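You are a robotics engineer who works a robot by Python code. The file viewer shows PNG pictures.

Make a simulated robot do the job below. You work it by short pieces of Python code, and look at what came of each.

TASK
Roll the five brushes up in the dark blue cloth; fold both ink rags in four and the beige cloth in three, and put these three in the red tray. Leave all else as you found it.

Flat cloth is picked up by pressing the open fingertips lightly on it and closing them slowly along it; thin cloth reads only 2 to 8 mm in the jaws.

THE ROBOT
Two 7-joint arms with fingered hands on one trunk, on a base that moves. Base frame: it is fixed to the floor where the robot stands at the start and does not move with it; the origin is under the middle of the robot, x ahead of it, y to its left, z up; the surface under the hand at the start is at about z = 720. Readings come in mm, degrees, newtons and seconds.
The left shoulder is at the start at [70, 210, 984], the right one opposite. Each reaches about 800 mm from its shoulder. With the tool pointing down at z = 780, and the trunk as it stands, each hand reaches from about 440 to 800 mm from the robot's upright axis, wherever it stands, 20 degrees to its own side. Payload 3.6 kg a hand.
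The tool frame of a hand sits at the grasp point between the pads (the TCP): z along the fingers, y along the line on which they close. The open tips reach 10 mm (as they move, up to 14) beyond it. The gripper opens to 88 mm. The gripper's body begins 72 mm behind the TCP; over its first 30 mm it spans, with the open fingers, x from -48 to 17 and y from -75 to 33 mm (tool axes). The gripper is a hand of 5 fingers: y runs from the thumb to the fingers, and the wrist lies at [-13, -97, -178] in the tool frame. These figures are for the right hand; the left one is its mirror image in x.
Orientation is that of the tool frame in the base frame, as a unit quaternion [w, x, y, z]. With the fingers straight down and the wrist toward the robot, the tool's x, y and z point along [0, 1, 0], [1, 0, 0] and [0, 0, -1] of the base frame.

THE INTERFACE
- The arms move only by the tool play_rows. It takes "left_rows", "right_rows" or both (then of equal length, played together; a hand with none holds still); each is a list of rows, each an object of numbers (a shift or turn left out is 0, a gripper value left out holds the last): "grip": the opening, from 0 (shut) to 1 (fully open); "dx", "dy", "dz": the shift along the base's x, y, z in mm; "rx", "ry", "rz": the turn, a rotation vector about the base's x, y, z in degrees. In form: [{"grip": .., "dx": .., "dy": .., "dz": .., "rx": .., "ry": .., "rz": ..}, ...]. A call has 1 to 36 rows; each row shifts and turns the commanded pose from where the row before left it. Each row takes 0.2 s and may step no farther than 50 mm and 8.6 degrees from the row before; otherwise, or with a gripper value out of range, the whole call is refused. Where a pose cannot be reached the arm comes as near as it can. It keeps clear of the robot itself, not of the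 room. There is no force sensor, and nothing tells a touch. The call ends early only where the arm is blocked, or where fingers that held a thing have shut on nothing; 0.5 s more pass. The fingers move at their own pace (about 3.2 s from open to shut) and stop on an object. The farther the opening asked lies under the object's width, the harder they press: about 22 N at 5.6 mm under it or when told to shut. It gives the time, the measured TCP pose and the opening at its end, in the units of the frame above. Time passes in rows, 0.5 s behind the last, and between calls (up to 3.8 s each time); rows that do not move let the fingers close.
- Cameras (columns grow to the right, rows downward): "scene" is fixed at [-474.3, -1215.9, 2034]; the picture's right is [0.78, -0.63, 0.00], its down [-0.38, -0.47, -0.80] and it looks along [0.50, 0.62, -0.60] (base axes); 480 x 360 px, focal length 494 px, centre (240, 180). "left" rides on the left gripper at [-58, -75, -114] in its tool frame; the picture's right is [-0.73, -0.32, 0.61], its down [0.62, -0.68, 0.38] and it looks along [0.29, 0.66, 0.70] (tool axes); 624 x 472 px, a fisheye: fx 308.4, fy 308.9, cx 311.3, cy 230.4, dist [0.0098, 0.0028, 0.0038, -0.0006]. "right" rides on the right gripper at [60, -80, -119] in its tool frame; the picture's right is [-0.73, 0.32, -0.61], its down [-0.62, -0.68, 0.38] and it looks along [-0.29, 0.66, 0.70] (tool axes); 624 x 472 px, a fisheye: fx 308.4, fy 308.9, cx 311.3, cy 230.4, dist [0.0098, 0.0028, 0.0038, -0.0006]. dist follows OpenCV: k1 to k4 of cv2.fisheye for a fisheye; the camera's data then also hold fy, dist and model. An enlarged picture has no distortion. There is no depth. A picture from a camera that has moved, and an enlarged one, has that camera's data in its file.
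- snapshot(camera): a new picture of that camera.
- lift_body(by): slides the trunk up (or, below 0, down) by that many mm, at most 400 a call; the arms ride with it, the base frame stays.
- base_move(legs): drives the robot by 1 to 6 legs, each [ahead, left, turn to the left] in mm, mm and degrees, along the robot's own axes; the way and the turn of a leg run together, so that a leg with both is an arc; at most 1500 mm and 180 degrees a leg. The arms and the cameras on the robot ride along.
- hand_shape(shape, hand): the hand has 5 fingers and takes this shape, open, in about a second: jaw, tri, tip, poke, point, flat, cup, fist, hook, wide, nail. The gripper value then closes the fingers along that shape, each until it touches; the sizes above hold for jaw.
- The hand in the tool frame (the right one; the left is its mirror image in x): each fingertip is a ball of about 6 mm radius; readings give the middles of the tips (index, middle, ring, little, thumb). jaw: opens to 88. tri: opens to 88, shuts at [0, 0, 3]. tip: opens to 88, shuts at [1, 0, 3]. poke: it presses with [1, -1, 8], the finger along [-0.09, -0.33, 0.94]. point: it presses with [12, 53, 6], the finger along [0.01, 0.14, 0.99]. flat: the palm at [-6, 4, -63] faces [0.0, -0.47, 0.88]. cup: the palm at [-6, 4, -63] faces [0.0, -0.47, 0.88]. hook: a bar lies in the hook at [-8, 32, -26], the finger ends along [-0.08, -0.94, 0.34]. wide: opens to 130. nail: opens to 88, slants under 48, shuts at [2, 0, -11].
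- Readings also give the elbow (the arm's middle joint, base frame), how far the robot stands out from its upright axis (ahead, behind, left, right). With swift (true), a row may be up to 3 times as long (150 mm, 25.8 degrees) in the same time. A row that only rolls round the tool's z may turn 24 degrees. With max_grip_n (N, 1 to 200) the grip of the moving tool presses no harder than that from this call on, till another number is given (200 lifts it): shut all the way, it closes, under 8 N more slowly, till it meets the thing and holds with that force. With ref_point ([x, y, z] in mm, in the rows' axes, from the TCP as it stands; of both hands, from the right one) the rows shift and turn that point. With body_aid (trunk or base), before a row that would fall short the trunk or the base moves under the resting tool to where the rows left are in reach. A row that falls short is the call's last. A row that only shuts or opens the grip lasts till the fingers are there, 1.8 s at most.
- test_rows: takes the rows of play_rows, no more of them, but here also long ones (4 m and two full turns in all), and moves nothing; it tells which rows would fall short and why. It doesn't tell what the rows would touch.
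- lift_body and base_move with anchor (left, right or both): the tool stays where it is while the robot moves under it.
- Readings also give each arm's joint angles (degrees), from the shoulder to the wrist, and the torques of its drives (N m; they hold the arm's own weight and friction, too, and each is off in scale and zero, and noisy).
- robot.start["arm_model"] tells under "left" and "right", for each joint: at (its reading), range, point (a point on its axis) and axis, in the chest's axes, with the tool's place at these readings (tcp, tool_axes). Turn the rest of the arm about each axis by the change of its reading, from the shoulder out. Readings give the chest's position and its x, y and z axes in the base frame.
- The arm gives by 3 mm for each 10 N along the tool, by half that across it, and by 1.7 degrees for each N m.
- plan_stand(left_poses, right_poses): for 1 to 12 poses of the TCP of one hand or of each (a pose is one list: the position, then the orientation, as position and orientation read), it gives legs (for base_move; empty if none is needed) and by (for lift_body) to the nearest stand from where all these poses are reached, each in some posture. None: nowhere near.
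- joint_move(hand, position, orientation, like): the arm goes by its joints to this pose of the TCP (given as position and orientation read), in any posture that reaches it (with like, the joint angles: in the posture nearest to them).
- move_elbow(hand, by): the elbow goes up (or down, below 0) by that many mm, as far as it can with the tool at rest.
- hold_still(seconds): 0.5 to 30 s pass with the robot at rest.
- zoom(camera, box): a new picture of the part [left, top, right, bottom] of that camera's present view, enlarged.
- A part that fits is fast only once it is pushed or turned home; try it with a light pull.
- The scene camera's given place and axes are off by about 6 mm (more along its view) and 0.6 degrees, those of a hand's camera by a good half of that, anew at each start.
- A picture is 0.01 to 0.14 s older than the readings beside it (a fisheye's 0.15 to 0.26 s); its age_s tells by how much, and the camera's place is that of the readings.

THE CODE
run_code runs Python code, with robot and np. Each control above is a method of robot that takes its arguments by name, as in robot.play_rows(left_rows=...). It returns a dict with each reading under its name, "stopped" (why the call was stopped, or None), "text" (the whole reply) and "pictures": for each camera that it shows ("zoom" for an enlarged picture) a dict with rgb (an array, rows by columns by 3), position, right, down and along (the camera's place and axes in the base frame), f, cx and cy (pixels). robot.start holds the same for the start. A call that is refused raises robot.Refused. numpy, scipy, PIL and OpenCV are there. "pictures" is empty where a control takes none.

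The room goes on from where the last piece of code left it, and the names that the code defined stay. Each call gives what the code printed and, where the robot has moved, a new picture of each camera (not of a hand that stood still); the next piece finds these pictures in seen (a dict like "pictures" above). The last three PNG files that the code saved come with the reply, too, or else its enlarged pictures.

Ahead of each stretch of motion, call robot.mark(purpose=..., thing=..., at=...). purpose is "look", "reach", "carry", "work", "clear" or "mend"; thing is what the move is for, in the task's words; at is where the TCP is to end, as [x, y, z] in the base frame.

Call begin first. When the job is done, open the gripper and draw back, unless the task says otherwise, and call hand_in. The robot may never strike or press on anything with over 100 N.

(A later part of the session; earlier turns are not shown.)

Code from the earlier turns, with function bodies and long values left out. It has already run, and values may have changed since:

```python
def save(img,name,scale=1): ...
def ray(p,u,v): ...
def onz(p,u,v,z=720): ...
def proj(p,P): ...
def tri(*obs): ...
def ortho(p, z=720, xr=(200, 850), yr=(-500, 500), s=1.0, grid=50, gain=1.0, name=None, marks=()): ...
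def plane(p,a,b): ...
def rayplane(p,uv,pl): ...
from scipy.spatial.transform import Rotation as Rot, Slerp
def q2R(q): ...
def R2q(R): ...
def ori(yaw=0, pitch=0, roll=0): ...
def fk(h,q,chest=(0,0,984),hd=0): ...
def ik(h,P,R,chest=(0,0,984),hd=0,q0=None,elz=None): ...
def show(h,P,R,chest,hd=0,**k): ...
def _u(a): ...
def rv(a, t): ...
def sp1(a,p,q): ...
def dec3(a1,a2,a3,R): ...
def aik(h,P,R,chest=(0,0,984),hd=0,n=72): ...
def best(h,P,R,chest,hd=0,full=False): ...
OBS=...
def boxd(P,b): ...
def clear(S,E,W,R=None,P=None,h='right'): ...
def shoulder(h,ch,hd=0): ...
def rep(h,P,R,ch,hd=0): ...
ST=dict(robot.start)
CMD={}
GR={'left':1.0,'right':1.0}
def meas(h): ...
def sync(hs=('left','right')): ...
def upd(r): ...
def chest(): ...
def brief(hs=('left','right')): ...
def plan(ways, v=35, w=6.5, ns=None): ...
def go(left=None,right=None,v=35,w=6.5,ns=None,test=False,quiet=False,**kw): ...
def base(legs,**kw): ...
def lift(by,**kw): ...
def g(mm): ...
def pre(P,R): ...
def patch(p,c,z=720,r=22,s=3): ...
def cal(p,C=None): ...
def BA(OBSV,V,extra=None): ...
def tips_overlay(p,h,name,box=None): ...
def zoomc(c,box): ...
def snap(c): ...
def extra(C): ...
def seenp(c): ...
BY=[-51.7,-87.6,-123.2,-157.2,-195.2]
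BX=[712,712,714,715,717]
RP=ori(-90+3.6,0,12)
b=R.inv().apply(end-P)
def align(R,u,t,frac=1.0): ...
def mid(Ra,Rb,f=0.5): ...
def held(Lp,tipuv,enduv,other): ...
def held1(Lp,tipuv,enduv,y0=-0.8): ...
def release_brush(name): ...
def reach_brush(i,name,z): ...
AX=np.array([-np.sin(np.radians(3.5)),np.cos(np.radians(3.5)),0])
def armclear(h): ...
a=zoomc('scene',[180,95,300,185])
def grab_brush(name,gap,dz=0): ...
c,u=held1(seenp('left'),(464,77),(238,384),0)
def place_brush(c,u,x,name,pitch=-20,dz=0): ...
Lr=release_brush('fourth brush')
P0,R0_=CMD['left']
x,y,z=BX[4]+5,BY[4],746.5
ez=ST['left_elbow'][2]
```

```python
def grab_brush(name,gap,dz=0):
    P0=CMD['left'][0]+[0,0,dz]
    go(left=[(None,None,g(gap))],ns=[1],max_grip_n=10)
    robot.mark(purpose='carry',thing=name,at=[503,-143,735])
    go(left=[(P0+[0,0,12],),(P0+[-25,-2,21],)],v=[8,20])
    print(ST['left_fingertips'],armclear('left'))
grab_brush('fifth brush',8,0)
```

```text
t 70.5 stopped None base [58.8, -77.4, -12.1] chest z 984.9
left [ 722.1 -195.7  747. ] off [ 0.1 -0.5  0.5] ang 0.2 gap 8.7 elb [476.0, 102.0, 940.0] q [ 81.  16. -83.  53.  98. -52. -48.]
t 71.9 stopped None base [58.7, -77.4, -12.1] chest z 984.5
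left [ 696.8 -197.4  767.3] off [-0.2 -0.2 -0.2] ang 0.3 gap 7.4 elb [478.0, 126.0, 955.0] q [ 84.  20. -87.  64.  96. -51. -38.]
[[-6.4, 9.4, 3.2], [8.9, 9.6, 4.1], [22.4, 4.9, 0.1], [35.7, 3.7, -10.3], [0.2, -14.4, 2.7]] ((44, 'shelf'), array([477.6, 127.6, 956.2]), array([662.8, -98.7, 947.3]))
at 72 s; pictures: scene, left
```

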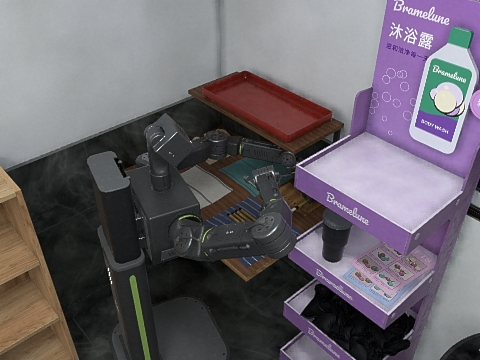

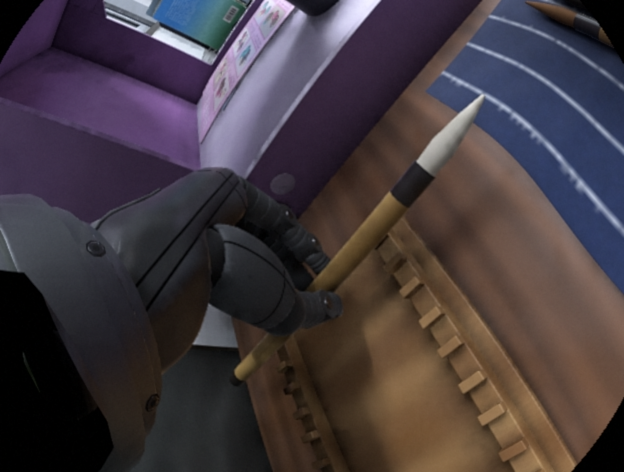

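```python
c,u=held1(seenp('left'),(483,95),(235,381),-2)
AX=np.array([-np.sin(np.radians(2.5)),np.cos(np.radians(2.5)),0])
place_brush(c,u,502,'fifth brush')
Lr=release_brush('fifth brush'); ortho(Lr,z=727,xr=(380,600),yr=(-300,20),s=2.5,gain=1.5,name='a.png')
```

```text
u [96.1 -0.8 27.7] at0 [ 0.  -2.   2.7] mid [ 0.9 -2.   2.9]
T [ 504.8 -145.5  736.5] brush z 734.7397757593012 tips z [728.7 731.8 740.5 753.7 739. ] m15 (59, 'shelf') ez1107
t 76.7 stopped None base [58.8, -77.4, -12.1] chest z 984.2
left [ 505.3 -146.2  736.6] off [ 0.5 -0.7  0.1] ang 0.4 gap 6.9 elb [455.0, 62.0, 1093.0] q [ 114.    6. -126.  101.   93.  -71.   95.]
((51, 'shelf'), array([ 455.1,   64.2, 1094.1]), array([ 472.6, -181.3,  936. ]))
at 78 s; pictures: scene, left, a.png
```

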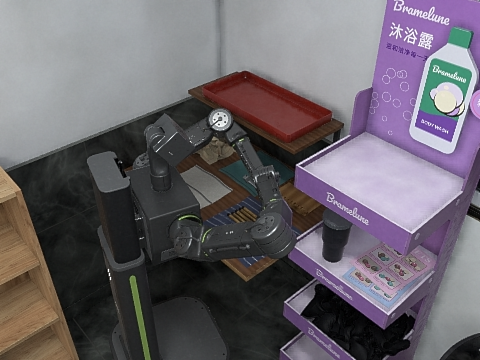

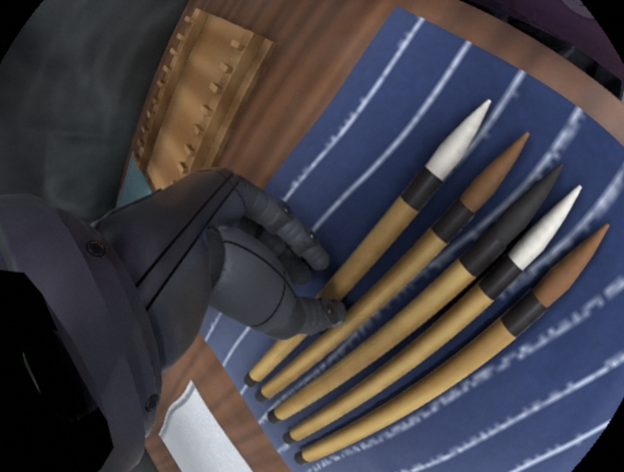

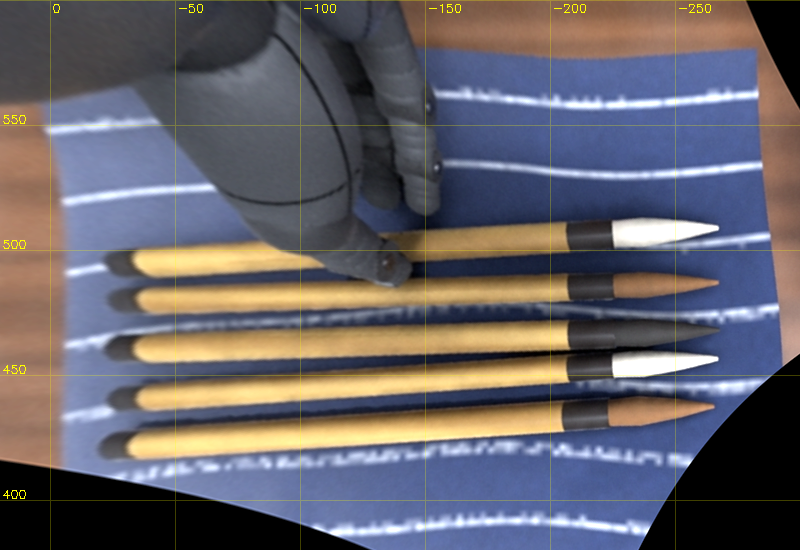

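```python
def clear(S,E,W,R=None,P=None,h='right'):
    t=np.linspace(0,1,10)[:,None]
    pts=[(S+(E-S)*t,55),(E[None],65),(E+(W-E)*t,52),(W[None],52)]
    if R is not None:
        sx=1 if h=='right' else -1
        pts.append(((np.array(P)+R.apply([sx*60,-80,-119]))[None],18))
    o=[(float(min((boxd(p,b)-r).min() for p,r in pts)),k) for k,b in OBS.items()]
    d,k=min(o); return round(d),k
for ch,hd in [((58,-77,1100),-12),((20,-77,1120),-12),((10,-110,1120),-5),((10,-110,1170),-5),((10,-140,1150),0),((10,-77,1150),-12)]:
    print(ch,hd)
    for h,y in (('left',-58),('right',-228)):
        print('  ',h,[rep(h,[x,y,z],ori(2.5,p),ch,hd) for x,z,p in ((558,729,0),(500,780,15),(415,735,35),(455,729,0),(470,729,-20),(470,742,48))])
```

```text
(58, -77, 1100) -12
   left ["m14 (30, 'shelf') ez1098", "m1 (77, 'table') ez793", "m19 (49, 'table') ez836", "m4 (25, 'shelf') ez1112", "m16 (33, 'shelf') ez1104", "m28 (17, 'table') ez812"]
   right ["m29 (30, 'stand_top') ez1053", "m14 (66, 'stand_top') ez1097", "m17 (49, 'table') ez876", "m17 (74, 'stand_top') ez1063", "m24 (27, 'stand_top') ez1073", "m28 (17, 'table') ez849"]
(20, -77, 1120) -12
   left ["m18 (73, 'shelf') ez1081", "m5 (93, 'table') ez813", "m25 (49, 'table') ez836", "m7 (66, 'shelf') ez1102", "m19 (72, 'shelf') ez1103", "m32 (17, 'table') ez821"]
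   right ["m32 (41, 'stand_top') ez1051", "m19 (79, 'stand_top') ez1097", "m25 (49, 'table') ez874", "m23 (93, 'stand_top') ez1065", "m26 (36, 'stand_top') ez1072", "m38 (17, 'table') ez850"]
(10, -110, 1120) -5
   left ["m22 (98, 'shelf') ez1077", "m8 (99, 'table') ez814", "m26 (49, 'table') ez833", "m12 (106, 'shelf') ez1101", "m21 (103, 'shelf') ez1099", "m34 (17, 'table') ez819"]
   right ["m30 (32, 'stand_top') ez1054", "m14 (66, 'stand_top') ez1099", "m24 (49, 'table') ez858", "m18 (76, 'stand_top') ez1067", "m25 (28, 'stand_top') ez1075", "m37 (17, 'table') ez837"]
(10, -110, 1170) -5
   left ["m25 (100, 'shelf') ez1084", "m16 (128, 'table') ez863", "m33 (49, 'table') ez876", "m13 (110, 'table') ez1105", "m23 (107, 'shelf') ez1093", "m34 (17, 'table') ez867"]
   right ["m33 (31, 'stand_top') ez1066", "m23 (114, 'stand_top') ez863", "m35 (49, 'table') ez891", "m21 (79, 'stand_top') ez1077", "m27 (27, 'stand_top') ez1086", "m43 (17, 'table') ez878"]
(10, -140, 1150) 0
   left ["m26 (107, 'shelf') ez1079", "m15 (119, 'table') ez844", "m31 (49, 'table') ez857", "m14 (110, 'table') ez1090", "m24 (114, 'shelf') ez1088", "m37 (17, 'table') ez849"]
   right ["m28 (20, 'stand_top') ez1064", "m18 (114, 'stand_top') ez843", "m30 (49, 'table') ez866", "m17 (40, 'stand_top') ez1088", "m25 (17, 'stand_top') ez1084", "m42 (17, 'table') ez855"]
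(10, -77, 1150) -12
   left ["m20 (85, 'shelf') ez1085", "m11 (115, 'table') ez842", "m30 (49, 'table') ez858", "m9 (79, 'shelf') ez1104", "m21 (84, 'shelf') ez1107", "m31 (17, 'table') ez848"]
   right ["m35 (49, 'stand_top') ez1044", "m21 (86, 'stand_top') ez1086", "m32 (49, 'table') ez885", "m25 (97, 'stand_top') ez1070", "m28 (38, 'stand_top') ez1077", "m46 (17, 'table') ez865"]
at 78 s; pictures: none, as the robot has not moved
```

```python
def leg_to(x,y,hd):
    x0,y0,h0=ST['robot x, y, heading']; dh=hd-h0; d=Rot.from_euler('z',-(h0+dh/2),degrees=True).apply([x-x0,y-y0,0])
    k=1 if abs(dh)<1e-3 else np.radians(dh/2)/np.sin(np.radians(dh/2))
    return [float(d[0]*k),float(d[1]*k),float(dh)]
P0,R0_=CMD['left']
robot.mark(purpose='reach',thing='far edge of the dark blue cloth',at=[553,-58,729])
go(left=[(P0+[0,0,22],R0_),([575,-85,775],ori(-4,-5),g(22))],right=[(None,None,g(22)),(None,None,g(22))],v=[12,25])
base([leg_to(20,-110,-5)])
lift(200,anchor='both')
print(armclear('left'),armclear('right'))
```

```text
t 79.6 stopped None base [58.8, -77.4, -12.1] chest z 984.9
left [574.9 -85.5 775.4] off [-0.1 -0.5  0.4] ang 0.3 gap 17.5 elb [447.0, 189.0, 1098.0] q [ 118.   30. -127.  116.   67.  -62.  100.]
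right [ 382.  -300.7  910.6] off [ 0.2 -0.9 -0.3] ang 0.0 gap 21.2 elb [176.0, -546.0, 1146.0] q [ 142.   51. -120.  132.  107.  -72.   62.]
t 81.0 stopped None base [19.0, -108.7, -5.0] chest z 984.9
left [532.1 -54.1 775.9] off [0. 0. 0.] ang 0.0 gap 17.5 elb [372.0, 203.0, 1098.0] q [ 118.   30. -127.  116.   67.  -62.  100.]
right [ 367.2 -291.3  911. ] off [0. 0. 0.] ang 0.0 gap 21.2 elb [193.0, -560.0, 1146.0] q [ 142.   51. -120.  132.  107.  -72.   62.]
t 84.5 stopped None base [18.9, -108.7, -5.0] chest z 1185.0
left [532.9 -53.5 774.9] off [0. 0. 0.] ang 0.0 gap 17.5 elb [407.0, 161.0, 1165.0] q [  90.   22. -134.  100.   40.  -54.  116.]
right [ 367.5 -290.6  910.5] off [0. 0. 0.] ang 0.0 gap 21.2 elb [272.0, -547.0, 1266.0] q [ 115.   45. -135.  137.   63.  -56.   86.]
((81, 'shelf'), array([ 406.6,  163.8, 1166.3]), array([447.9, -42.7, 963.2])) ((75, 'stand_top'), array([ 270.7, -544. , 1266.5]), array([ 334.9, -303.4, 1112.7]))
at 84 s; pictures: scene, right, left
```

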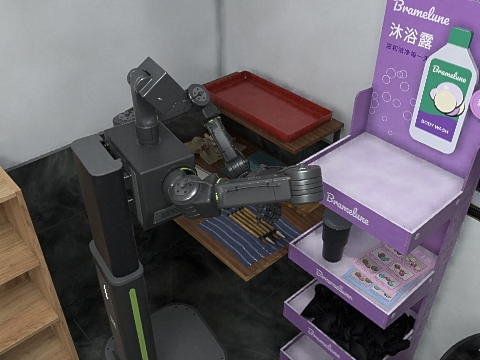

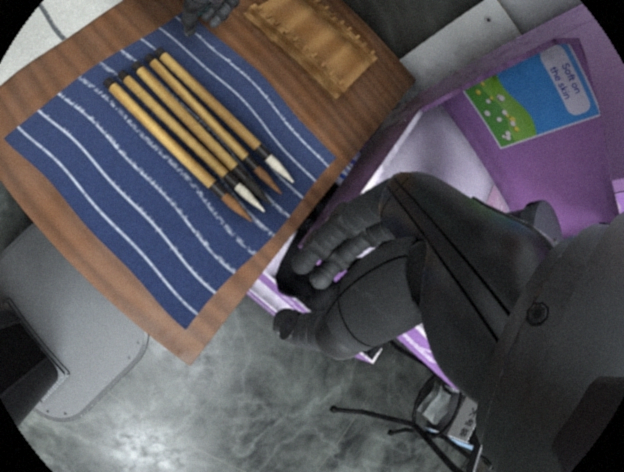

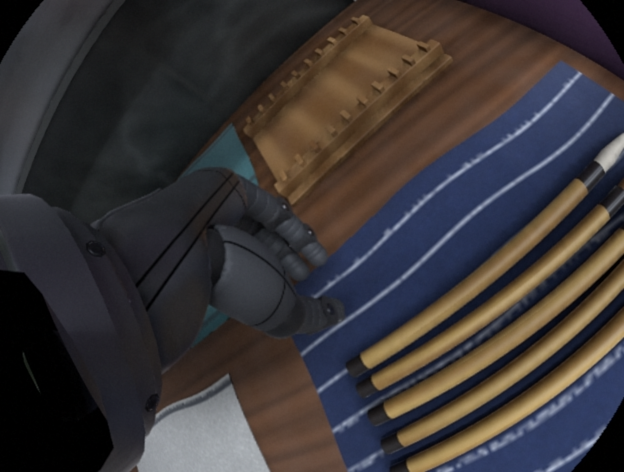

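```python
def sim(h,Ps,Rs,q0=None,ch=None,hd=None,verbose=True):
    if ch is None: ch,hd=chest()
    q=np.array(ST[h+'_joint angles'] if q0 is None else q0,float); worst=(1e9,); S=shoulder(h,ch,hd); out=[]
    for i in range(len(Ps)):
        Q,E,W,mg=aik(h,Ps[i],Rs[i],ch,hd,n=240)
        if len(Q)==0: print(h,'row',i,'unreachable',Ps[i]); return q
        cost=((Q-q)**2).sum(1)+2*np.maximum(0,10-mg)**2; j=np.argmin(cost); jump=np.abs(Q[j]-q).max(); q=Q[j]
        c=clear(S,E[j],W,Rs[i],Ps[i],h); out.append((c[0],c[1],i,E[j].round(0),round(mg[j]),round(jump)))
    w=min(out,key=lambda o:o[0])
    if verbose: print(h,'worst',w[:4],'| min margin',min(o[4] for o in out),'max jump',max(o[5] for o in out[1:]),'| end',out[-1][:2],out[-1][3],q.round(0))
    return q
def simgo(left=None,right=None,v=35,w=6.5,ns=None,q0={}):
    ways={h:x for h,x in (('left',left),('right',right)) if x is not None}
    rows,poses,W=plan(ways,v,w,ns)
    return {h:sim(h,*poses[h],q0=q0.get(h)) for h in ways}
Lp=seenp('left');Rp_=seenp('right')
ortho(Lp,z=721,xr=(380,680),yr=(-320,40),s=2.5,gain=1.5,name='a.png');ortho(Rp_,z=721,xr=(260,680),yr=(-330,60),s=2,gain=1.3,name='b.png')
R0y=ori(2.5,0)
wl=[([545,-56,770],R0y),([556,-58,750],),([556,-58,729],)]; wr=[([450,-240,810],ori(2.5,-5)),([561,-228,752],R0y),([561,-228,729],)]
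simgo(left=wl,right=wr)
```

```text
left worst (79, 'shelf', 0, array([ 408.,  159., 1165.])) | min margin 12 max jump 4 | end (88, 'shelf') [ 403.  145. 1118.] [  81.   18. -133.   88.   31.  -53.  118.]
right worst (-5, 'stand_top', 7, array([ 353., -439., 1142.])) | min margin 8 max jump 10 | end (6, 'stand_top') [ 353. -422. 1111.] [  79.   18. -130.   82.   29.  -41.  104.]
at 84 s; pictures: a.png, b.png
```

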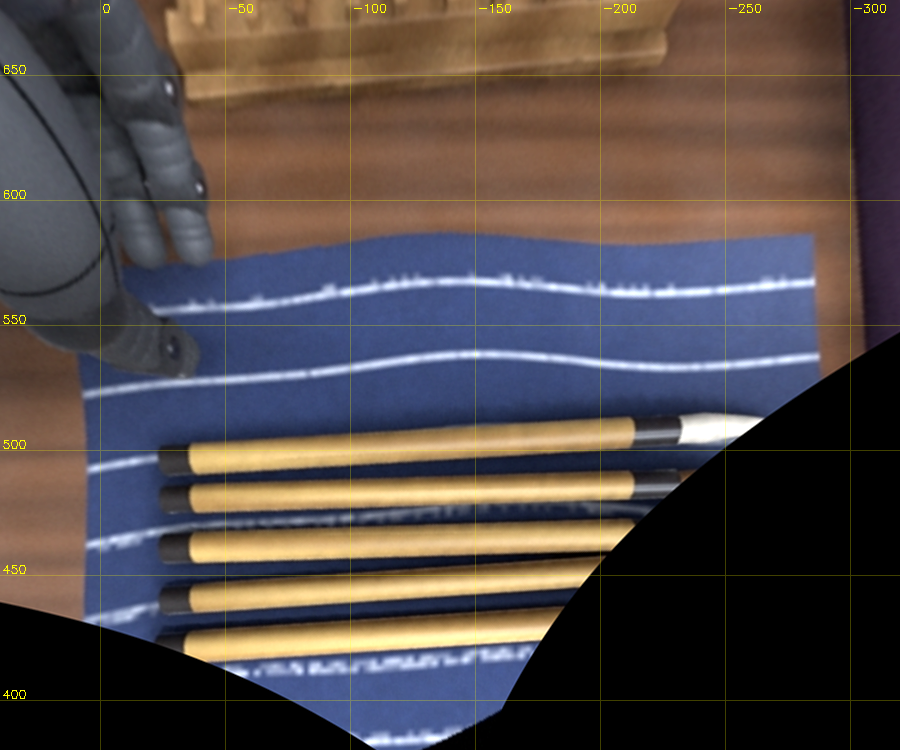

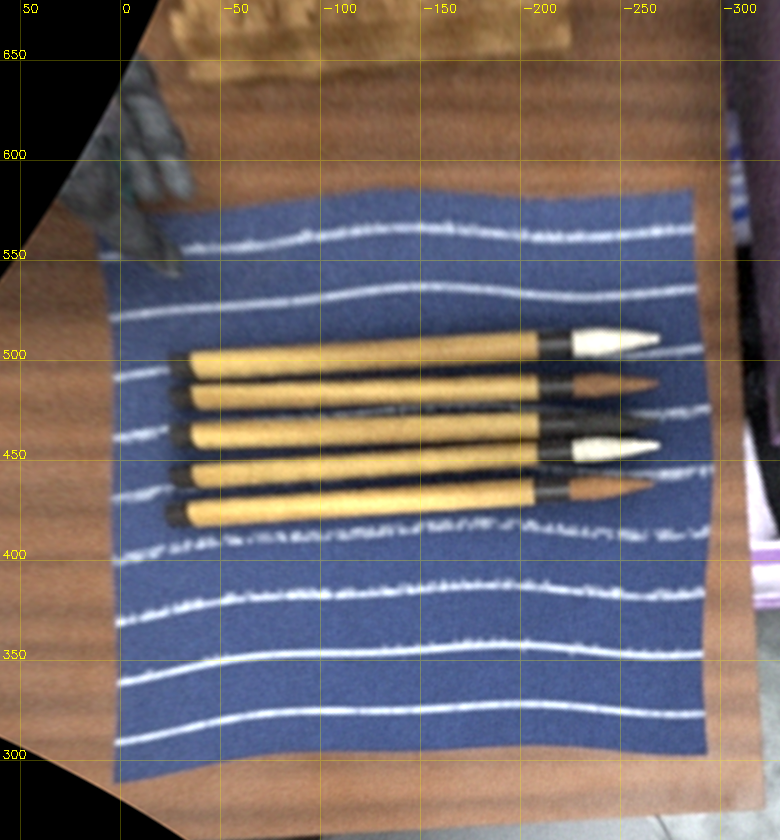

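```python
def elb(h,P,R,ch=None,hd=None):
    if ch is None: ch,hd=chest()
    Q,E,W,mg=aik(h,P,R,ch,hd,n=48); C=Rot.from_euler('z',hd,degrees=True).as_matrix(); El=(E-np.array(ch))@C; sg=1 if h=='left' else -1
    i=[k for k in np.argsort(E[:,2]) if sg*El[k,1]>200 and Q[k,1]<100 and abs(Q[k,4])<150]
    print(h,P,' '.join(f"{E[k,2]:.0f}:m{mg[k]:.0f}/c{clear(shoulder(h,ch,hd),E[k],W,R,P,h)[0]}" for k in i))
for h,y in (('right',-228),('left',-58)):
    for x,z,p in ((450,790,0),(560,729,0),(500,755,15),(440,745,30),(460,729,0),(470,729,-20),(470,742,45)): elb(h,[x,y,z],ori(2.5,p))
```

```text
right [450, -228, 790] 879:m3/c97 883:m2/c97 890:m2/c97 901:m2/c97 914:m2/c97 930:m3/c97 948:m4/c97 969:m5/c97 991:m6/c94 1014:m8/c91 1039:m9/c86 1064:m11/c80 1089:m13/c75 1113:m15/c68 1137:m18/c63 1160:m12/c54 1181:m6/c51 1200:m1/c49
right [560, -228, 729] 902:m19/c94 908:m19/c93 916:m20/c93 926:m20/c89 938:m21/c85 952:m22/c80 968:m23/c75 985:m25/c68 1002:m26/c60 1021:m28/c53 1040:m30/c43 1058:m32/c33 1077:m31/c24 1095:m24/c15 1111:m17/c7 1127:m10/c0 1141:m4/c-4
right [500, -228, 755] 877:m26/c111 880:m29/c111 884:m28/c111 892:m27/c111 902:m25/c111 914:m24/c111 928:m23/c111 944:m21/c111 962:m20/c111 981:m19/c111 1001:m18/c111 1021:m18/c109 1042:m17/c98 1062:m17/c86 1083:m16/c74 1102:m15/c60 1120:m9/c47 1137:m3/c36
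right [440, -228, 745] 887:m30/c70 887:m21/c70 888:m26/c70 888:m35/c70 889:m14/c70 889:m25/c70 890:m29/c70 890:m35/c70 895:m30/c70 895:m35/c70 901:m35/c70 901:m31/c70 910:m32/c70 910:m31/c70 920:m28/c70 920:m28/c70 931:m23/c70 931:m23/c70 944:m19/c70 944:m19/c70 958:m15/c70 958:m15/c70 973:m11/c70 973:m11/c70 988:m7/c70 988:m7/c70 1004:m3/c70 1004:m3/c70 1020:m0/c70 1020:m0/c70
right [460, -228, 729] 878:m15/c110 880:m15/c110 885:m14/c110 892:m14/c110 902:m14/c110 915:m14/c110 929:m14/c110 946:m14/c110 964:m15/c110 983:m16/c110 1003:m17/c110 1024:m18/c104 1045:m19/c94 1066:m21/c82 1087:m22/c71 1106:m15/c58 1125:m9/c45 1142:m3/c35
right [470, -228, 729] 941:m1/c77 957:m4/c73 975:m7/c67 975:m7/c67 994:m10/c61 994:m10/c61 1014:m13/c55 1014:m13/c55 1035:m17/c46 1035:m17/c46 1056:m21/c38 1056:m21/c38 1077:m25/c30 1077:m25/c30 1098:m28/c21 1098:m28/c21 1118:m21/c14 1118:m21/c14 1136:m14/c7 1136:m14/c7 1153:m7/c3 1153:m7/c3 1169:m1/c1 1169:m1/c1
right [470, -228, 742] 883:m30/c27 883:m30/c27 884:m25/c27 884:m25/c27 884:m35/c27 884:m35/c27 887:m40/c27 887:m40/c27 891:m44/c27 891:m44/c27 897:m40/c27 897:m40/c27 905:m35/c27 905:m35/c27 913:m29/c27 913:m29/c27 923:m24/c27 923:m24/c27 934:m19/c27 934:m19/c27 946:m14/c27 946:m14/c27 958:m9/c27 958:m9/c27 971:m4/c27 971:m4/c27
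left [450, -58, 790] 1091:m1/c128 1116:m4/c116 1140:m7/c108 1162:m10/c107 1183:m5/c111 1202:m0/c118 1202:m0/c118
left [560, -58, 729] 893:m14/c110 897:m13/c110 904:m13/c110 912:m12/c110 924:m12/c110 937:m12/c110 952:m13/c110 968:m14/c110 986:m15/c110 1004:m16/c110 1023:m18/c110 1043:m19/c110 1062:m21/c106 1081:m24/c98 1100:m22/c92 1117:m15/c86 1117:m15/c86 1133:m8/c82 1133:m8/c82 1148:m2/c79 1148:m2/c79
left [500, -58, 755] 877:m23/c111 879:m20/c111 884:m17/c111 891:m14/c111 901:m12/c111 913:m10/c111 927:m7/c111 943:m6/c111 961:m4/c111 980:m3/c111 1000:m2/c111 1020:m1/c111 1041:m1/c111 1061:m1/c111 1082:m2/c111 1101:m3/c107 1119:m4/c99 1136:m2/c96
left [440, -58, 745] 886:m32/c70 886:m32/c70 887:m30/c70 887:m30/c70 887:m27/c70 887:m27/c70 890:m25/c70 890:m25/c70 890:m21/c70 890:m21/c70 896:m16/c70 896:m16/c70 903:m11/c70 903:m11/c70 912:m7/c70 912:m7/c70 922:m2/c70 922:m2/c70
left [460, -58, 729] 877:m10/c110 880:m8/c110 885:m7/c110 892:m5/c110 902:m4/c110 915:m4/c110 929:m3/c110 946:m3/c110 964:m3/c110 983:m4/c110 1003:m4/c110 1024:m6/c110 1045:m7/c110 1066:m9/c110 1086:m11/c110 1106:m13/c106 1124:m7/c99 1141:m2/c97
left [470, -58, 729] 977:m2/c118 977:m2/c118 997:m6/c118 997:m5/c118 1018:m9/c118 1018:m9/c118 1039:m13/c118 1039:m13/c118 1061:m16/c115 1061:m16/c115 1082:m21/c109 1082:m21/c109 1103:m25/c102 1103:m25/c102 1123:m18/c97 1123:m18/c97 1142:m12/c92 1142:m12/c92 1159:m5/c89 1159:m5/c89
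left [470, -58, 742] 882:m33/c27 882:m33/c27 883:m29/c27 883:m29/c27 884:m31/c27 884:m31/c27 885:m24/c27 885:m24/c27 887:m25/c27 887:m25/c27 891:m19/c27 891:m19/c27 898:m14/c27 898:m14/c27 905:m9/c27 905:m9/c27 914:m4/c27 914:m4/c27
at 84 s; pictures: none, as the robot has not moved
```

```python
wl=[([550,-58,762],R0y,g(24))]; wr=[([470,-232,772],R0y,g(24))]
simgo(left=wl,right=wr)
go(left=wl,right=wr,v=30)
for h in ('right','left'):
    r=robot.move_elbow(hand=h,by=float(905-ST[h+'_elbow'][2])); upd(r); brief((h,)); print(armclear(h))
```

```text
left worst (79, 'shelf', 0, array([ 408.,  159., 1165.])) | min margin 12 max jump 1 | end (83, 'shelf') [ 407.  153. 1146.] [  86.   20. -133.   95.   33.  -55.  119.]
right worst (50, 'stand_top', 6, array([ 336., -472., 1135.])) | min margin 8 max jump 9 | end (50, 'stand_top') [ 336. -472. 1135.] [  83.   28. -130.  110.   21.  -58.  111.]
t 86.4 stopped None base [18.9, -108.7, -5.0] chest z 1185.6
left [549.5 -57.6 762.9] off [-0.5  0.4  0.9] ang 0.2 gap 20.2 elb [396.0, 177.0, 1120.0] q [  80.   26. -124.   96.   30.  -60.  112.]
right [ 469.5 -232.1  772.4] off [-0.5 -0.1  0.4] ang 0.4 gap 23.2 elb [325.0, -487.0, 1115.0] q [  78.   31. -123.  111.   20.  -62.  105.]
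t 88.4 stopped None base [18.9, -108.8, -5.0] chest z 1185.2
right [ 469.3 -232.1  771.8] off [-0.7 -0.1 -0.2] ang 0.4 gap 23.2 elb [149.0, -435.0, 908.0] q [ 13.  23. -43. 111.   2. -75.  40.]
((95, 'stand_top'), array([ 149.2, -432.4,  907.8]), array([ 370. , -245.4,  951.1]))
t 90.5 stopped None base [18.9, -108.7, -5.0] chest z 1185.0
left [549.  -57.1 762.5] off [-1.   0.9  0.5] ang 0.2 gap 20.2 elb [230.0, 142.0, 907.0] q [ 18.  15. -37.  96.  -3. -76.  46.]
((102, 'shelf'), array([230.1, 144.9, 907.5]), array([449.6, -45.4, 942.5]))
at 90 s; pictures: scene, right, left
```

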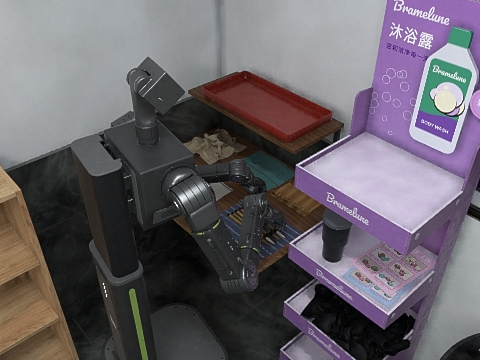

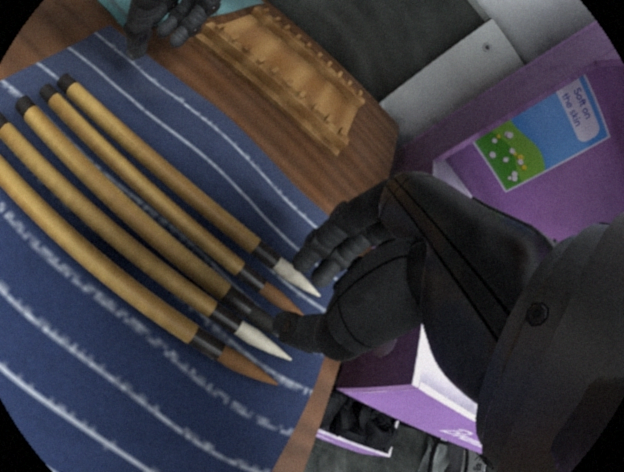

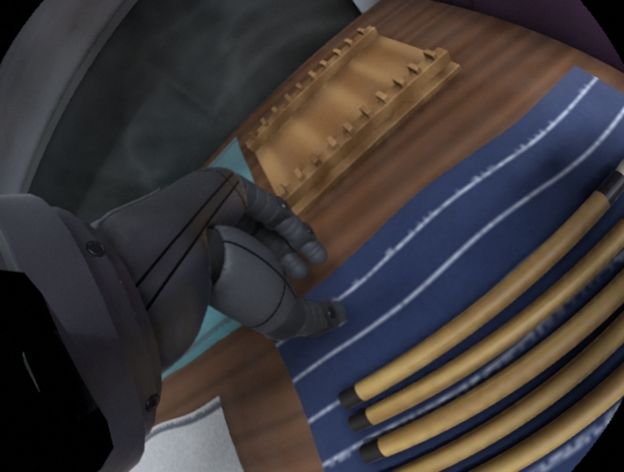

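```python
def tipsw(h):
    P,R=meas(h); return P+R.apply(ST[h+'_fingertips'])
def tq(): 
    for h in('left','right'): print(h,'tips',tipsw(h)[[0,1,2,4]].round(1).tolist(),'tq',ST[h+'_joint torques'])
tq()
wl=[([555,-58,752],R0y),([557,-58,737],),([557,-58,729],),([557,-58,729],)]; wr=[([550,-228,756],R0y),([561,-228,737],),([561,-228,729],),([561,-228,729],)]
simgo(left=wl,right=wr)
go(left=wl,right=wr,ns=[3,2,2,2]); tq()
```

```text
left tips [[566.3, -62.3, 759.2], [566.5, -48.1, 758.8], [566.5, -34.2, 762.4], [529.6, -57.9, 760.1]] tq [7.91, -0.64, 3.0, 5.06, -0.47, 0.36, -0.01]
right tips [[487.9, -225.4, 769.0], [488.2, -239.7, 768.4], [489.3, -254.1, 772.1], [450.5, -232.5, 769.7]] tq [8.53, -0.44, 3.62, 5.96, -0.26, 0.1, -0.18]
left worst (101, 'shelf', 0, array([231., 138., 907.])) | min margin 6 max jump 3 | end (110, 'table') [229. 130. 905.] [ 18.  12. -36.  88.  -6. -69.  46.]
right worst (72, 'stand_top', 3, array([ 209., -406.,  923.])) | min margin 7 max jump 7 | end (91, 'stand_top') [ 214. -395.  922.] [ 25.  15. -43.  82.   7. -61.  36.]
t 92.8 stopped None base [18.9, -108.7, -5.0] chest z 1185.0
left [555.9 -58.1 730.7] off [-1.1 -0.1  1.7] ang 0.2 gap 25.8 elb [229.0, 136.0, 905.0] q [ 18.  14. -37.  89.  -5. -69.  47.]
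right [ 560.6 -227.3  730.2] off [-0.4  0.7  1.2] ang 0.5 gap 24.6 elb [211.0, -394.0, 919.0] q [ 24.  14. -42.  83.   5. -62.  35.]
left tips [[574.2, -62.9, 727.7], [574.1, -48.2, 727.4], [573.4, -35.2, 730.7], [538.4, -59.0, 728.6]] tq [7.07, 0.23, 2.26, 4.24, -0.22, 0.09, -0.03]
right tips [[579.0, -220.9, 727.2], [579.0, -235.1, 727.9], [580.4, -249.6, 730.2], [541.6, -228.0, 727.8]] tq [9.63, -1.49, 3.14, 5.14, 0.07, -0.1, -0.21]
at 93 s; pictures: scene, right, left
```

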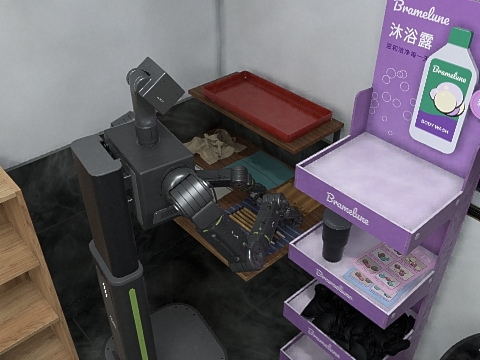

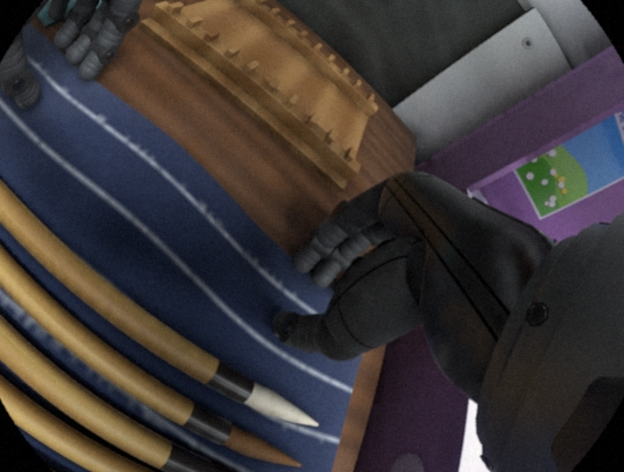

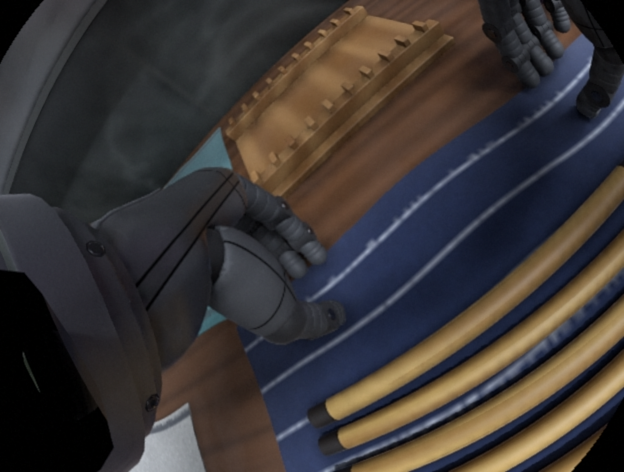

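```python
def close_slow(hs,n=8,force=20,shift=None,dz=0):
    ws={}
    for h in hs:
        P=CMD[h][0]; s=np.zeros(3) if shift is None else np.array(shift[h],float)
        ws[h]=[(P+s*(k+1)/n+[0,0,dz],None,GR[h]*(1-(k+1)/n)) for k in range(n)]+[(None,None,0)]
    return go(**ws,ns=[1]*(n+1),max_grip_n=force)
close_slow(('left','right'),n=7,dz=-0.5); tq()
a=zoomc('left',[240,200,400,360]); b=zoomc('right',[224,200,384,360]); save(np.clip(np.hstack([a['rgb'],b['rgb']])*1.8,0,255),'a.png')
```

```text
t 97.1 stopped stopped in row 8 (right hand): the held thing left the tool; the commanded pose is now the measured one base [18.9, -108.7, -5.0] chest z 1184.8
left [556.9 -57.3 730.7] off [-0.1  0.7  2.2] ang 0.2 gap 0.0 elb [230.0, 136.0, 906.0] q [ 18.  14. -37.  89.  -5. -70.  47.]
right [ 562.2 -227.5  730.3] off [1.2 0.5 1.8] ang 0.4 gap 0.0 elb [212.0, -394.0, 919.0] q [ 25.  14. -42.  83.   5. -62.  35.]
t: 97.1
left_position: [556.9, -57.3, 730.7]
left_orientation: [0.001, 0.691, 0.723, -0.001]
left_finger_gap: 0.0
left_shape: jaw
left_fingertips: [[-7.4, 2.4, 3.5], [6.0, 1.1, 3.6], [22.5, -2.2, 0.0], [35.2, 0.0, -9.7], [-0.5, 1.9, 0.9]]
left_joint angles: [18.5, 13.6, -37.3, 89.4, -4.6, -69.5, 47.2]
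left_joint torques: [8.22, -0.36, 2.66, 5.38, -0.41, 0.26, 0.04]
left_elbow: [230.0, 136.0, 906.0]
right_position: [562.2, -227.5, 730.3]
right_orientation: [0.002, 0.69, 0.724, -0.001]
right_finger_gap: 0.0
right_shape: jaw
right_fingertips: [[5.3, -0.1, 3.0], [-10.1, -2.0, 2.9], [-23.2, -0.4, 0.9], [-36.3, 0.2, -9.6], [-1.8, 7.9, 0.1]]
right_joint angles: [24.7, 13.7, -42.2, 83.0, 5.4, -61.7, 35.2]
right_joint torques: [10.57, -0.79, 3.93, 6.14, -0.15, 0.03, -0.18]
right_elbow: [212.0, -394.0, 919.0]
left joints allow a turn about the tool's z of: [130.0, -30.0]
right joints allow a turn about the tool's z of: [40.0, -100.0]
trunk travel left (down, up): [-721.0, 219.0]
robot x, y, heading: [18.9, -108.7, -5.0]
stands out: [590.0, 270.0, 340.0, 340.0]
chest position: [22.8, -112.3, 1184.8]
chest axes: [[0.9962, -0.0867, -0.0027], [0.0867, 0.9962, 0.0], [0.0027, -0.0002, 1.0]]
stopped in row 8 (right hand): the held thing left the tool; the commanded pose is now the measured one
Traceback (most recent call last):
  File "code51", line 8, in <module>
    close_slow(('left','right'),n=7,dz=-0.5); tq()
    ~~~~~~~~~~^^^^^^^^^^^^^^^^^^^^^^^^^^^^^^
  File "code51", line 7, in close_slow
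    return go(**ws,ns=[1]*(n+1),max_grip_n=force)
  File "code17", line 51, in go
    print(r['text']); sync(tuple(ways)); raise RuntimeError('stopped')
                                         ^^^^^^^^^^^^^^^^^^^^^^^^^^^^^
RuntimeError: stopped
at 97 s; pictures: scene, right, left
```

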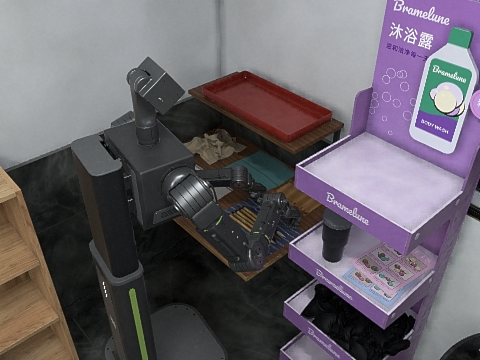

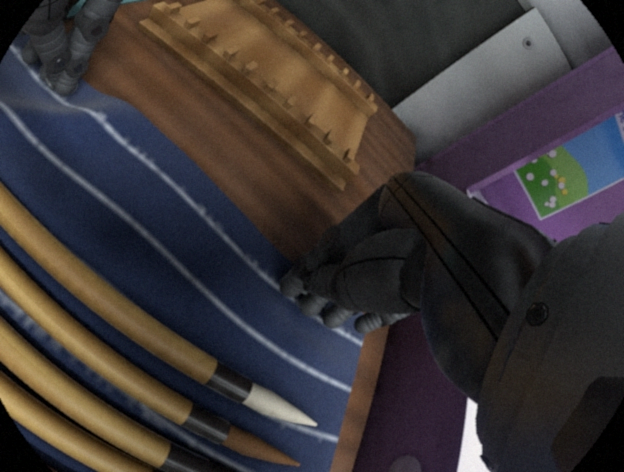

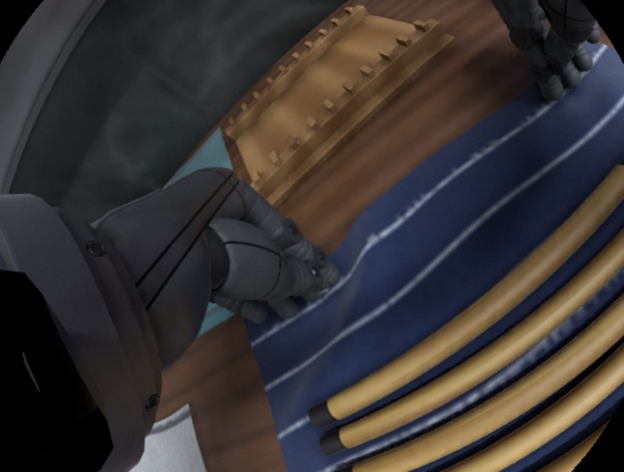

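```python
tq()
a=zoomc('left',[220,190,420,390]); b=zoomc('right',[224,200,424,400]); save(np.clip(np.hstack([a['rgb'],b['rgb']])*2.0,0,255),'a.png')
a=zoomc('left',[490,20,624,150]); b=zoomc('right',[0,20,140,150]); save(np.clip(np.hstack([a['rgb'],b['rgb']])*2.0,0,255),'b.png')
ortho(cal(snap('left')),z=721,xr=(430,640),yr=(-320,40),s=2.5,gain=1.8,name='c.png')
```

```text
left tips [[559.6, -64.6, 727.2], [557.7, -51.3, 727.1], [553.7, -34.9, 730.6], [558.8, -57.7, 729.8]] tq [8.22, -0.36, 2.66, 5.38, -0.41, 0.26, 0.04]
right tips [[561.8, -222.2, 727.3], [560.7, -237.7, 727.4], [562.9, -250.7, 729.5], [570.2, -228.9, 730.2]] tq [10.57, -0.79, 3.93, 6.14, -0.15, 0.03, -0.18]
at 103 s; pictures: a.png, b.png, c.png
```

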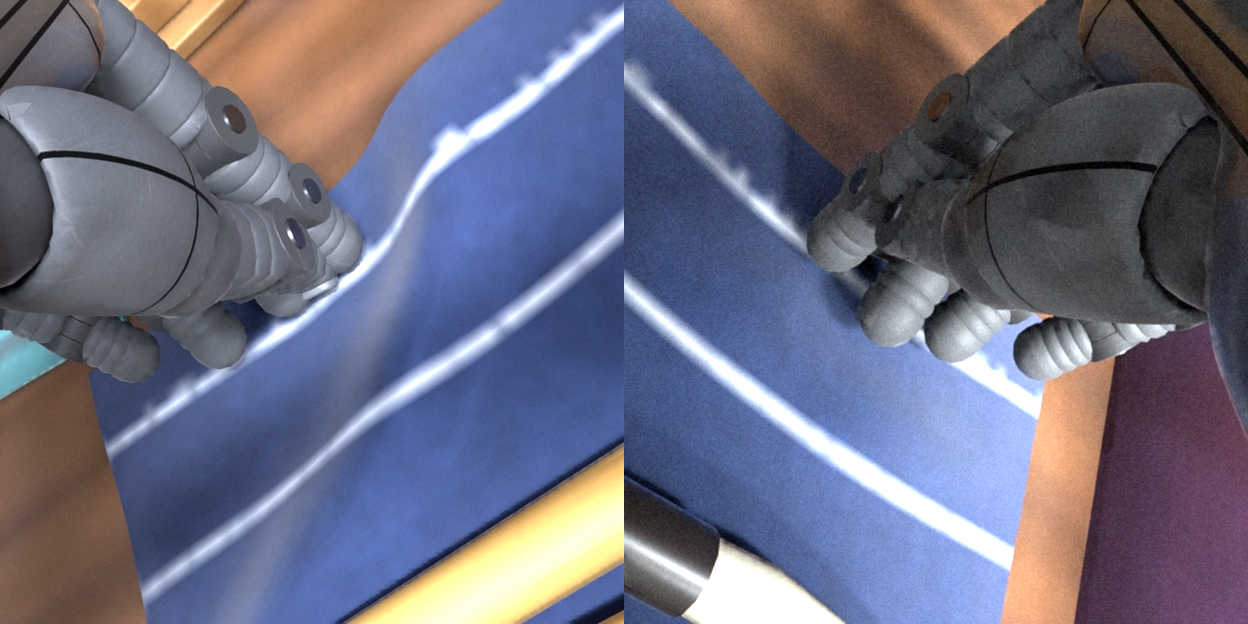

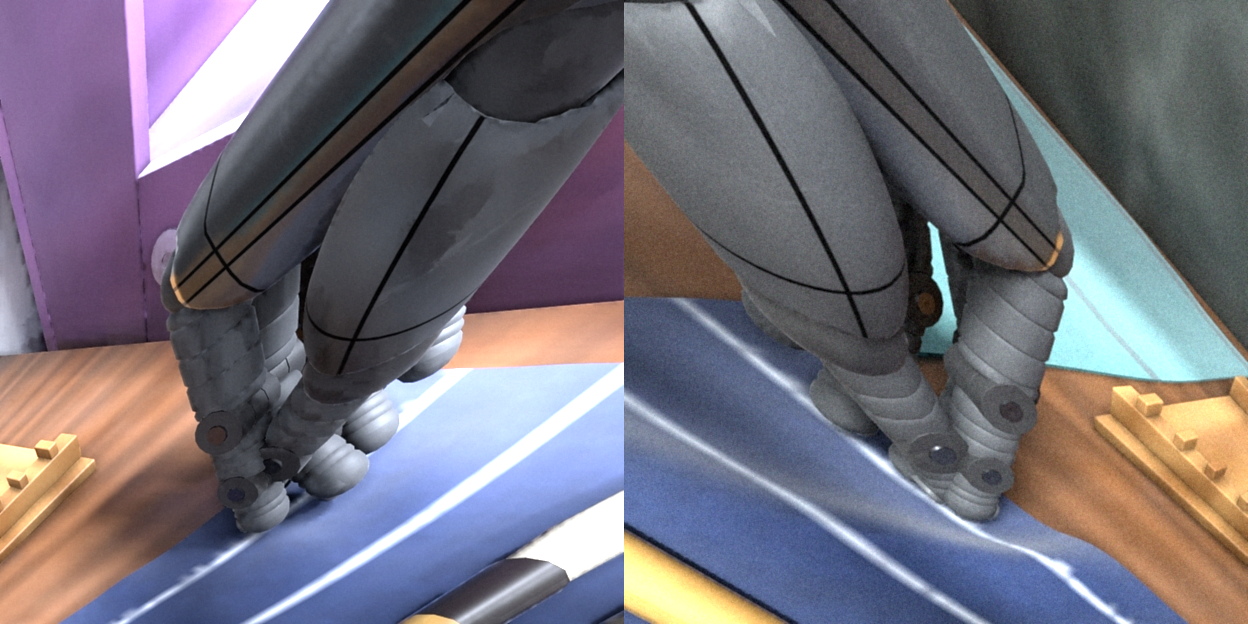

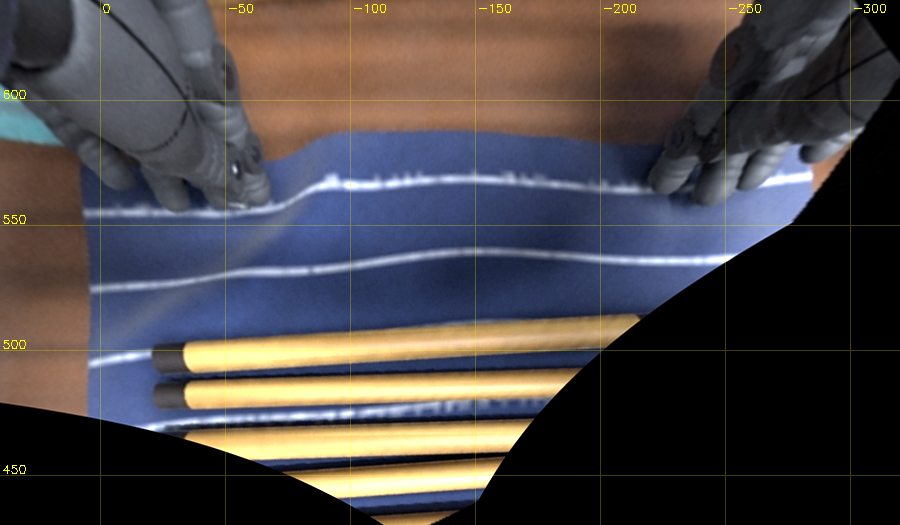

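```python
GR['left']=GR['right']=0
R3y=ori(2.5,3)
robot.mark(purpose='mend',thing='far edge of the dark blue cloth',at=[553,-58,727])
go(left=[([556,-58,736],R3y,0),([553,-58,736],R3y,g(30)),(None,None,g(30))],right=[([560,-228,736],R3y,0),([558,-228,736],R3y,g(30)),(None,None,g(30))],ns=[1,3,1]); tq()
go(left=[([553,-58,727],),([553,-58,727],)],right=[([558,-228,727],),([558,-228,727],)],ns=[3,3]); tq()
```

```text
t 104.5 stopped None base [18.9, -108.7, -5.0] chest z 1185.0
left [552.  -58.1 735.8] off [-1.  -0.1 -0.2] ang 0.3 gap 27.4 elb [221.0, 139.0, 903.0] q [ 17.  14. -38.  92.  -8. -69.  49.]
right [ 557.8 -228.4  736.8] off [-0.2 -0.4  0.8] ang 0.4 gap 29.9 elb [201.0, -400.0, 915.0] q [ 22.  15. -42.  87.   3. -60.  37.]
left tips [[573.6, -62.1, 732.7], [572.1, -48.1, 731.7], [572.4, -33.9, 736.5], [531.1, -59.0, 731.6]] tq [8.11, -0.59, 2.59, 5.16, -0.44, 0.32, 0.0]
right tips [[579.3, -221.5, 734.7], [580.1, -237.8, 734.1], [579.6, -250.6, 737.3], [535.7, -230.4, 734.2]] tq [10.68, -1.24, 3.81, 6.04, -0.27, 0.14, -0.18]
t 106.2 stopped None base [18.9, -108.7, -5.0] chest z 1185.0
left [551.9 -58.2 731.4] off [-1.1 -0.2  4.4] ang 0.3 gap 29.0 elb [222.0, 138.0, 903.0] q [ 17.  14. -38.  91.  -8. -68.  49.]
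right [ 556.9 -228.3  730.9] off [-1.1 -0.3  3.9] ang 0.4 gap 31.3 elb [201.0, -398.0, 915.0] q [ 23.  15. -42.  85.   3. -59.  37.]
left tips [[573.5, -62.2, 728.3], [572.0, -48.2, 727.3], [572.3, -34.0, 732.0], [531.2, -58.4, 727.1]] tq [4.52, 0.49, 0.77, 1.81, 0.29, -0.09, -0.01]
right tips [[575.9, -221.6, 728.9], [577.9, -236.2, 728.5], [578.7, -250.5, 731.3], [535.3, -230.1, 727.4]] tq [7.69, -0.56, 2.55, 3.91, 0.05, -0.09, -0.21]
at 106 s; pictures: scene, right, left
```

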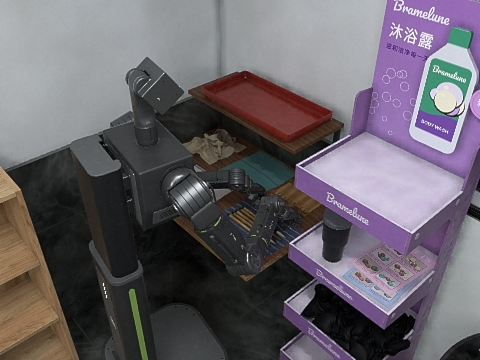

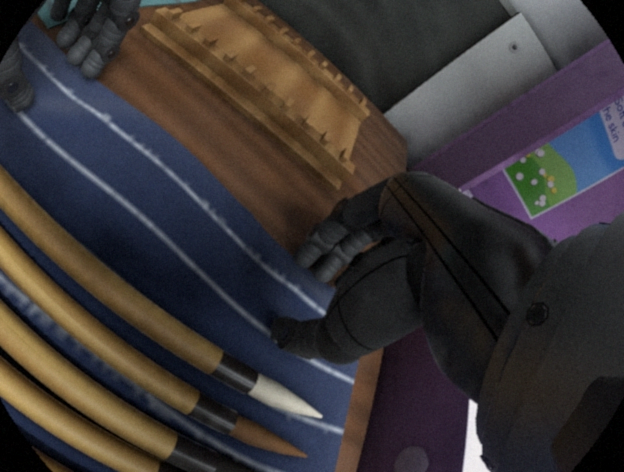

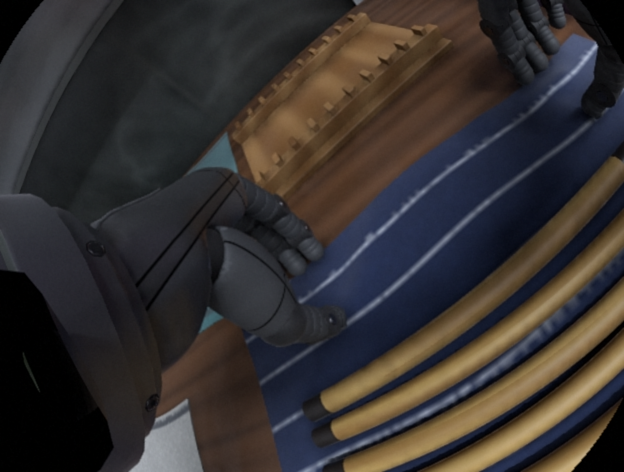

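```python
robot.mark(purpose='work',thing='far edge of the dark blue cloth',at=[553,-58,729])
try:
    go(left=[(None,ori(2.5,2),g(30)),(None,None,0)],right=[(None,ori(2.5,1),g(30)),(None,None,0)],ns=[1,1],max_grip_n=7)
except RuntimeError: pass
tq(); print(ST['left_fingertips'],ST['right_fingertips'])
a=zoomc('left',[220,190,420,390]); b=zoomc('right',[224,200,424,400]); save(np.clip(np.hstack([a['rgb'],b['rgb']])*2.0,0,255),'a.png')
a=zoomc('left',[490,20,624,150]); b=zoomc('right',[0,20,140,150]); save(np.clip(np.hstack([a['rgb'],b['rgb']])*2.0,0,255),'b.png')
```

```text
t 108.7 stopped None base [19.0, -108.7, -5.0] chest z 1185.0
left [552.  -59.2 731.2] off [-1.  -1.2  4.2] ang 0.2 gap 0.0 elb [224.0, 136.0, 903.0] q [ 17.  14. -38.  90.  -7. -68.  48.]
right [ 557.8 -227.2  730.8] off [-0.2  0.8  3.8] ang 0.6 gap 0.0 elb [206.0, -395.0, 916.0] q [ 23.  14. -42.  84.   4. -60.  36.]
left tips [[552.8, -64.7, 728.4], [549.9, -49.4, 727.6], [549.1, -36.4, 730.8], [543.2, -58.4, 728.0]] tq [4.87, 1.52, 2.14, 1.09, -0.5, -0.18, -0.07]
right tips [[558.5, -220.7, 727.2], [557.1, -236.8, 726.5], [557.4, -250.8, 730.6], [552.9, -227.3, 728.7]] tq [8.09, 0.45, 3.39, 4.16, -0.29, -0.48, -0.25]
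[[-5.5, 0.5, 2.8], [9.9, -1.8, 3.5], [22.9, -1.9, 0.3], [36.4, -0.1, -10.4], [1.2, -8.9, 2.9]] [[6.4, 0.9, 3.6], [-9.6, -1.2, 4.2], [-23.6, -1.5, 0.1], [-35.7, 0.6, -10.0], [0.1, -5.0, 2.0]]
at 109 s; pictures: scene, right, left, a.png, b.png
```

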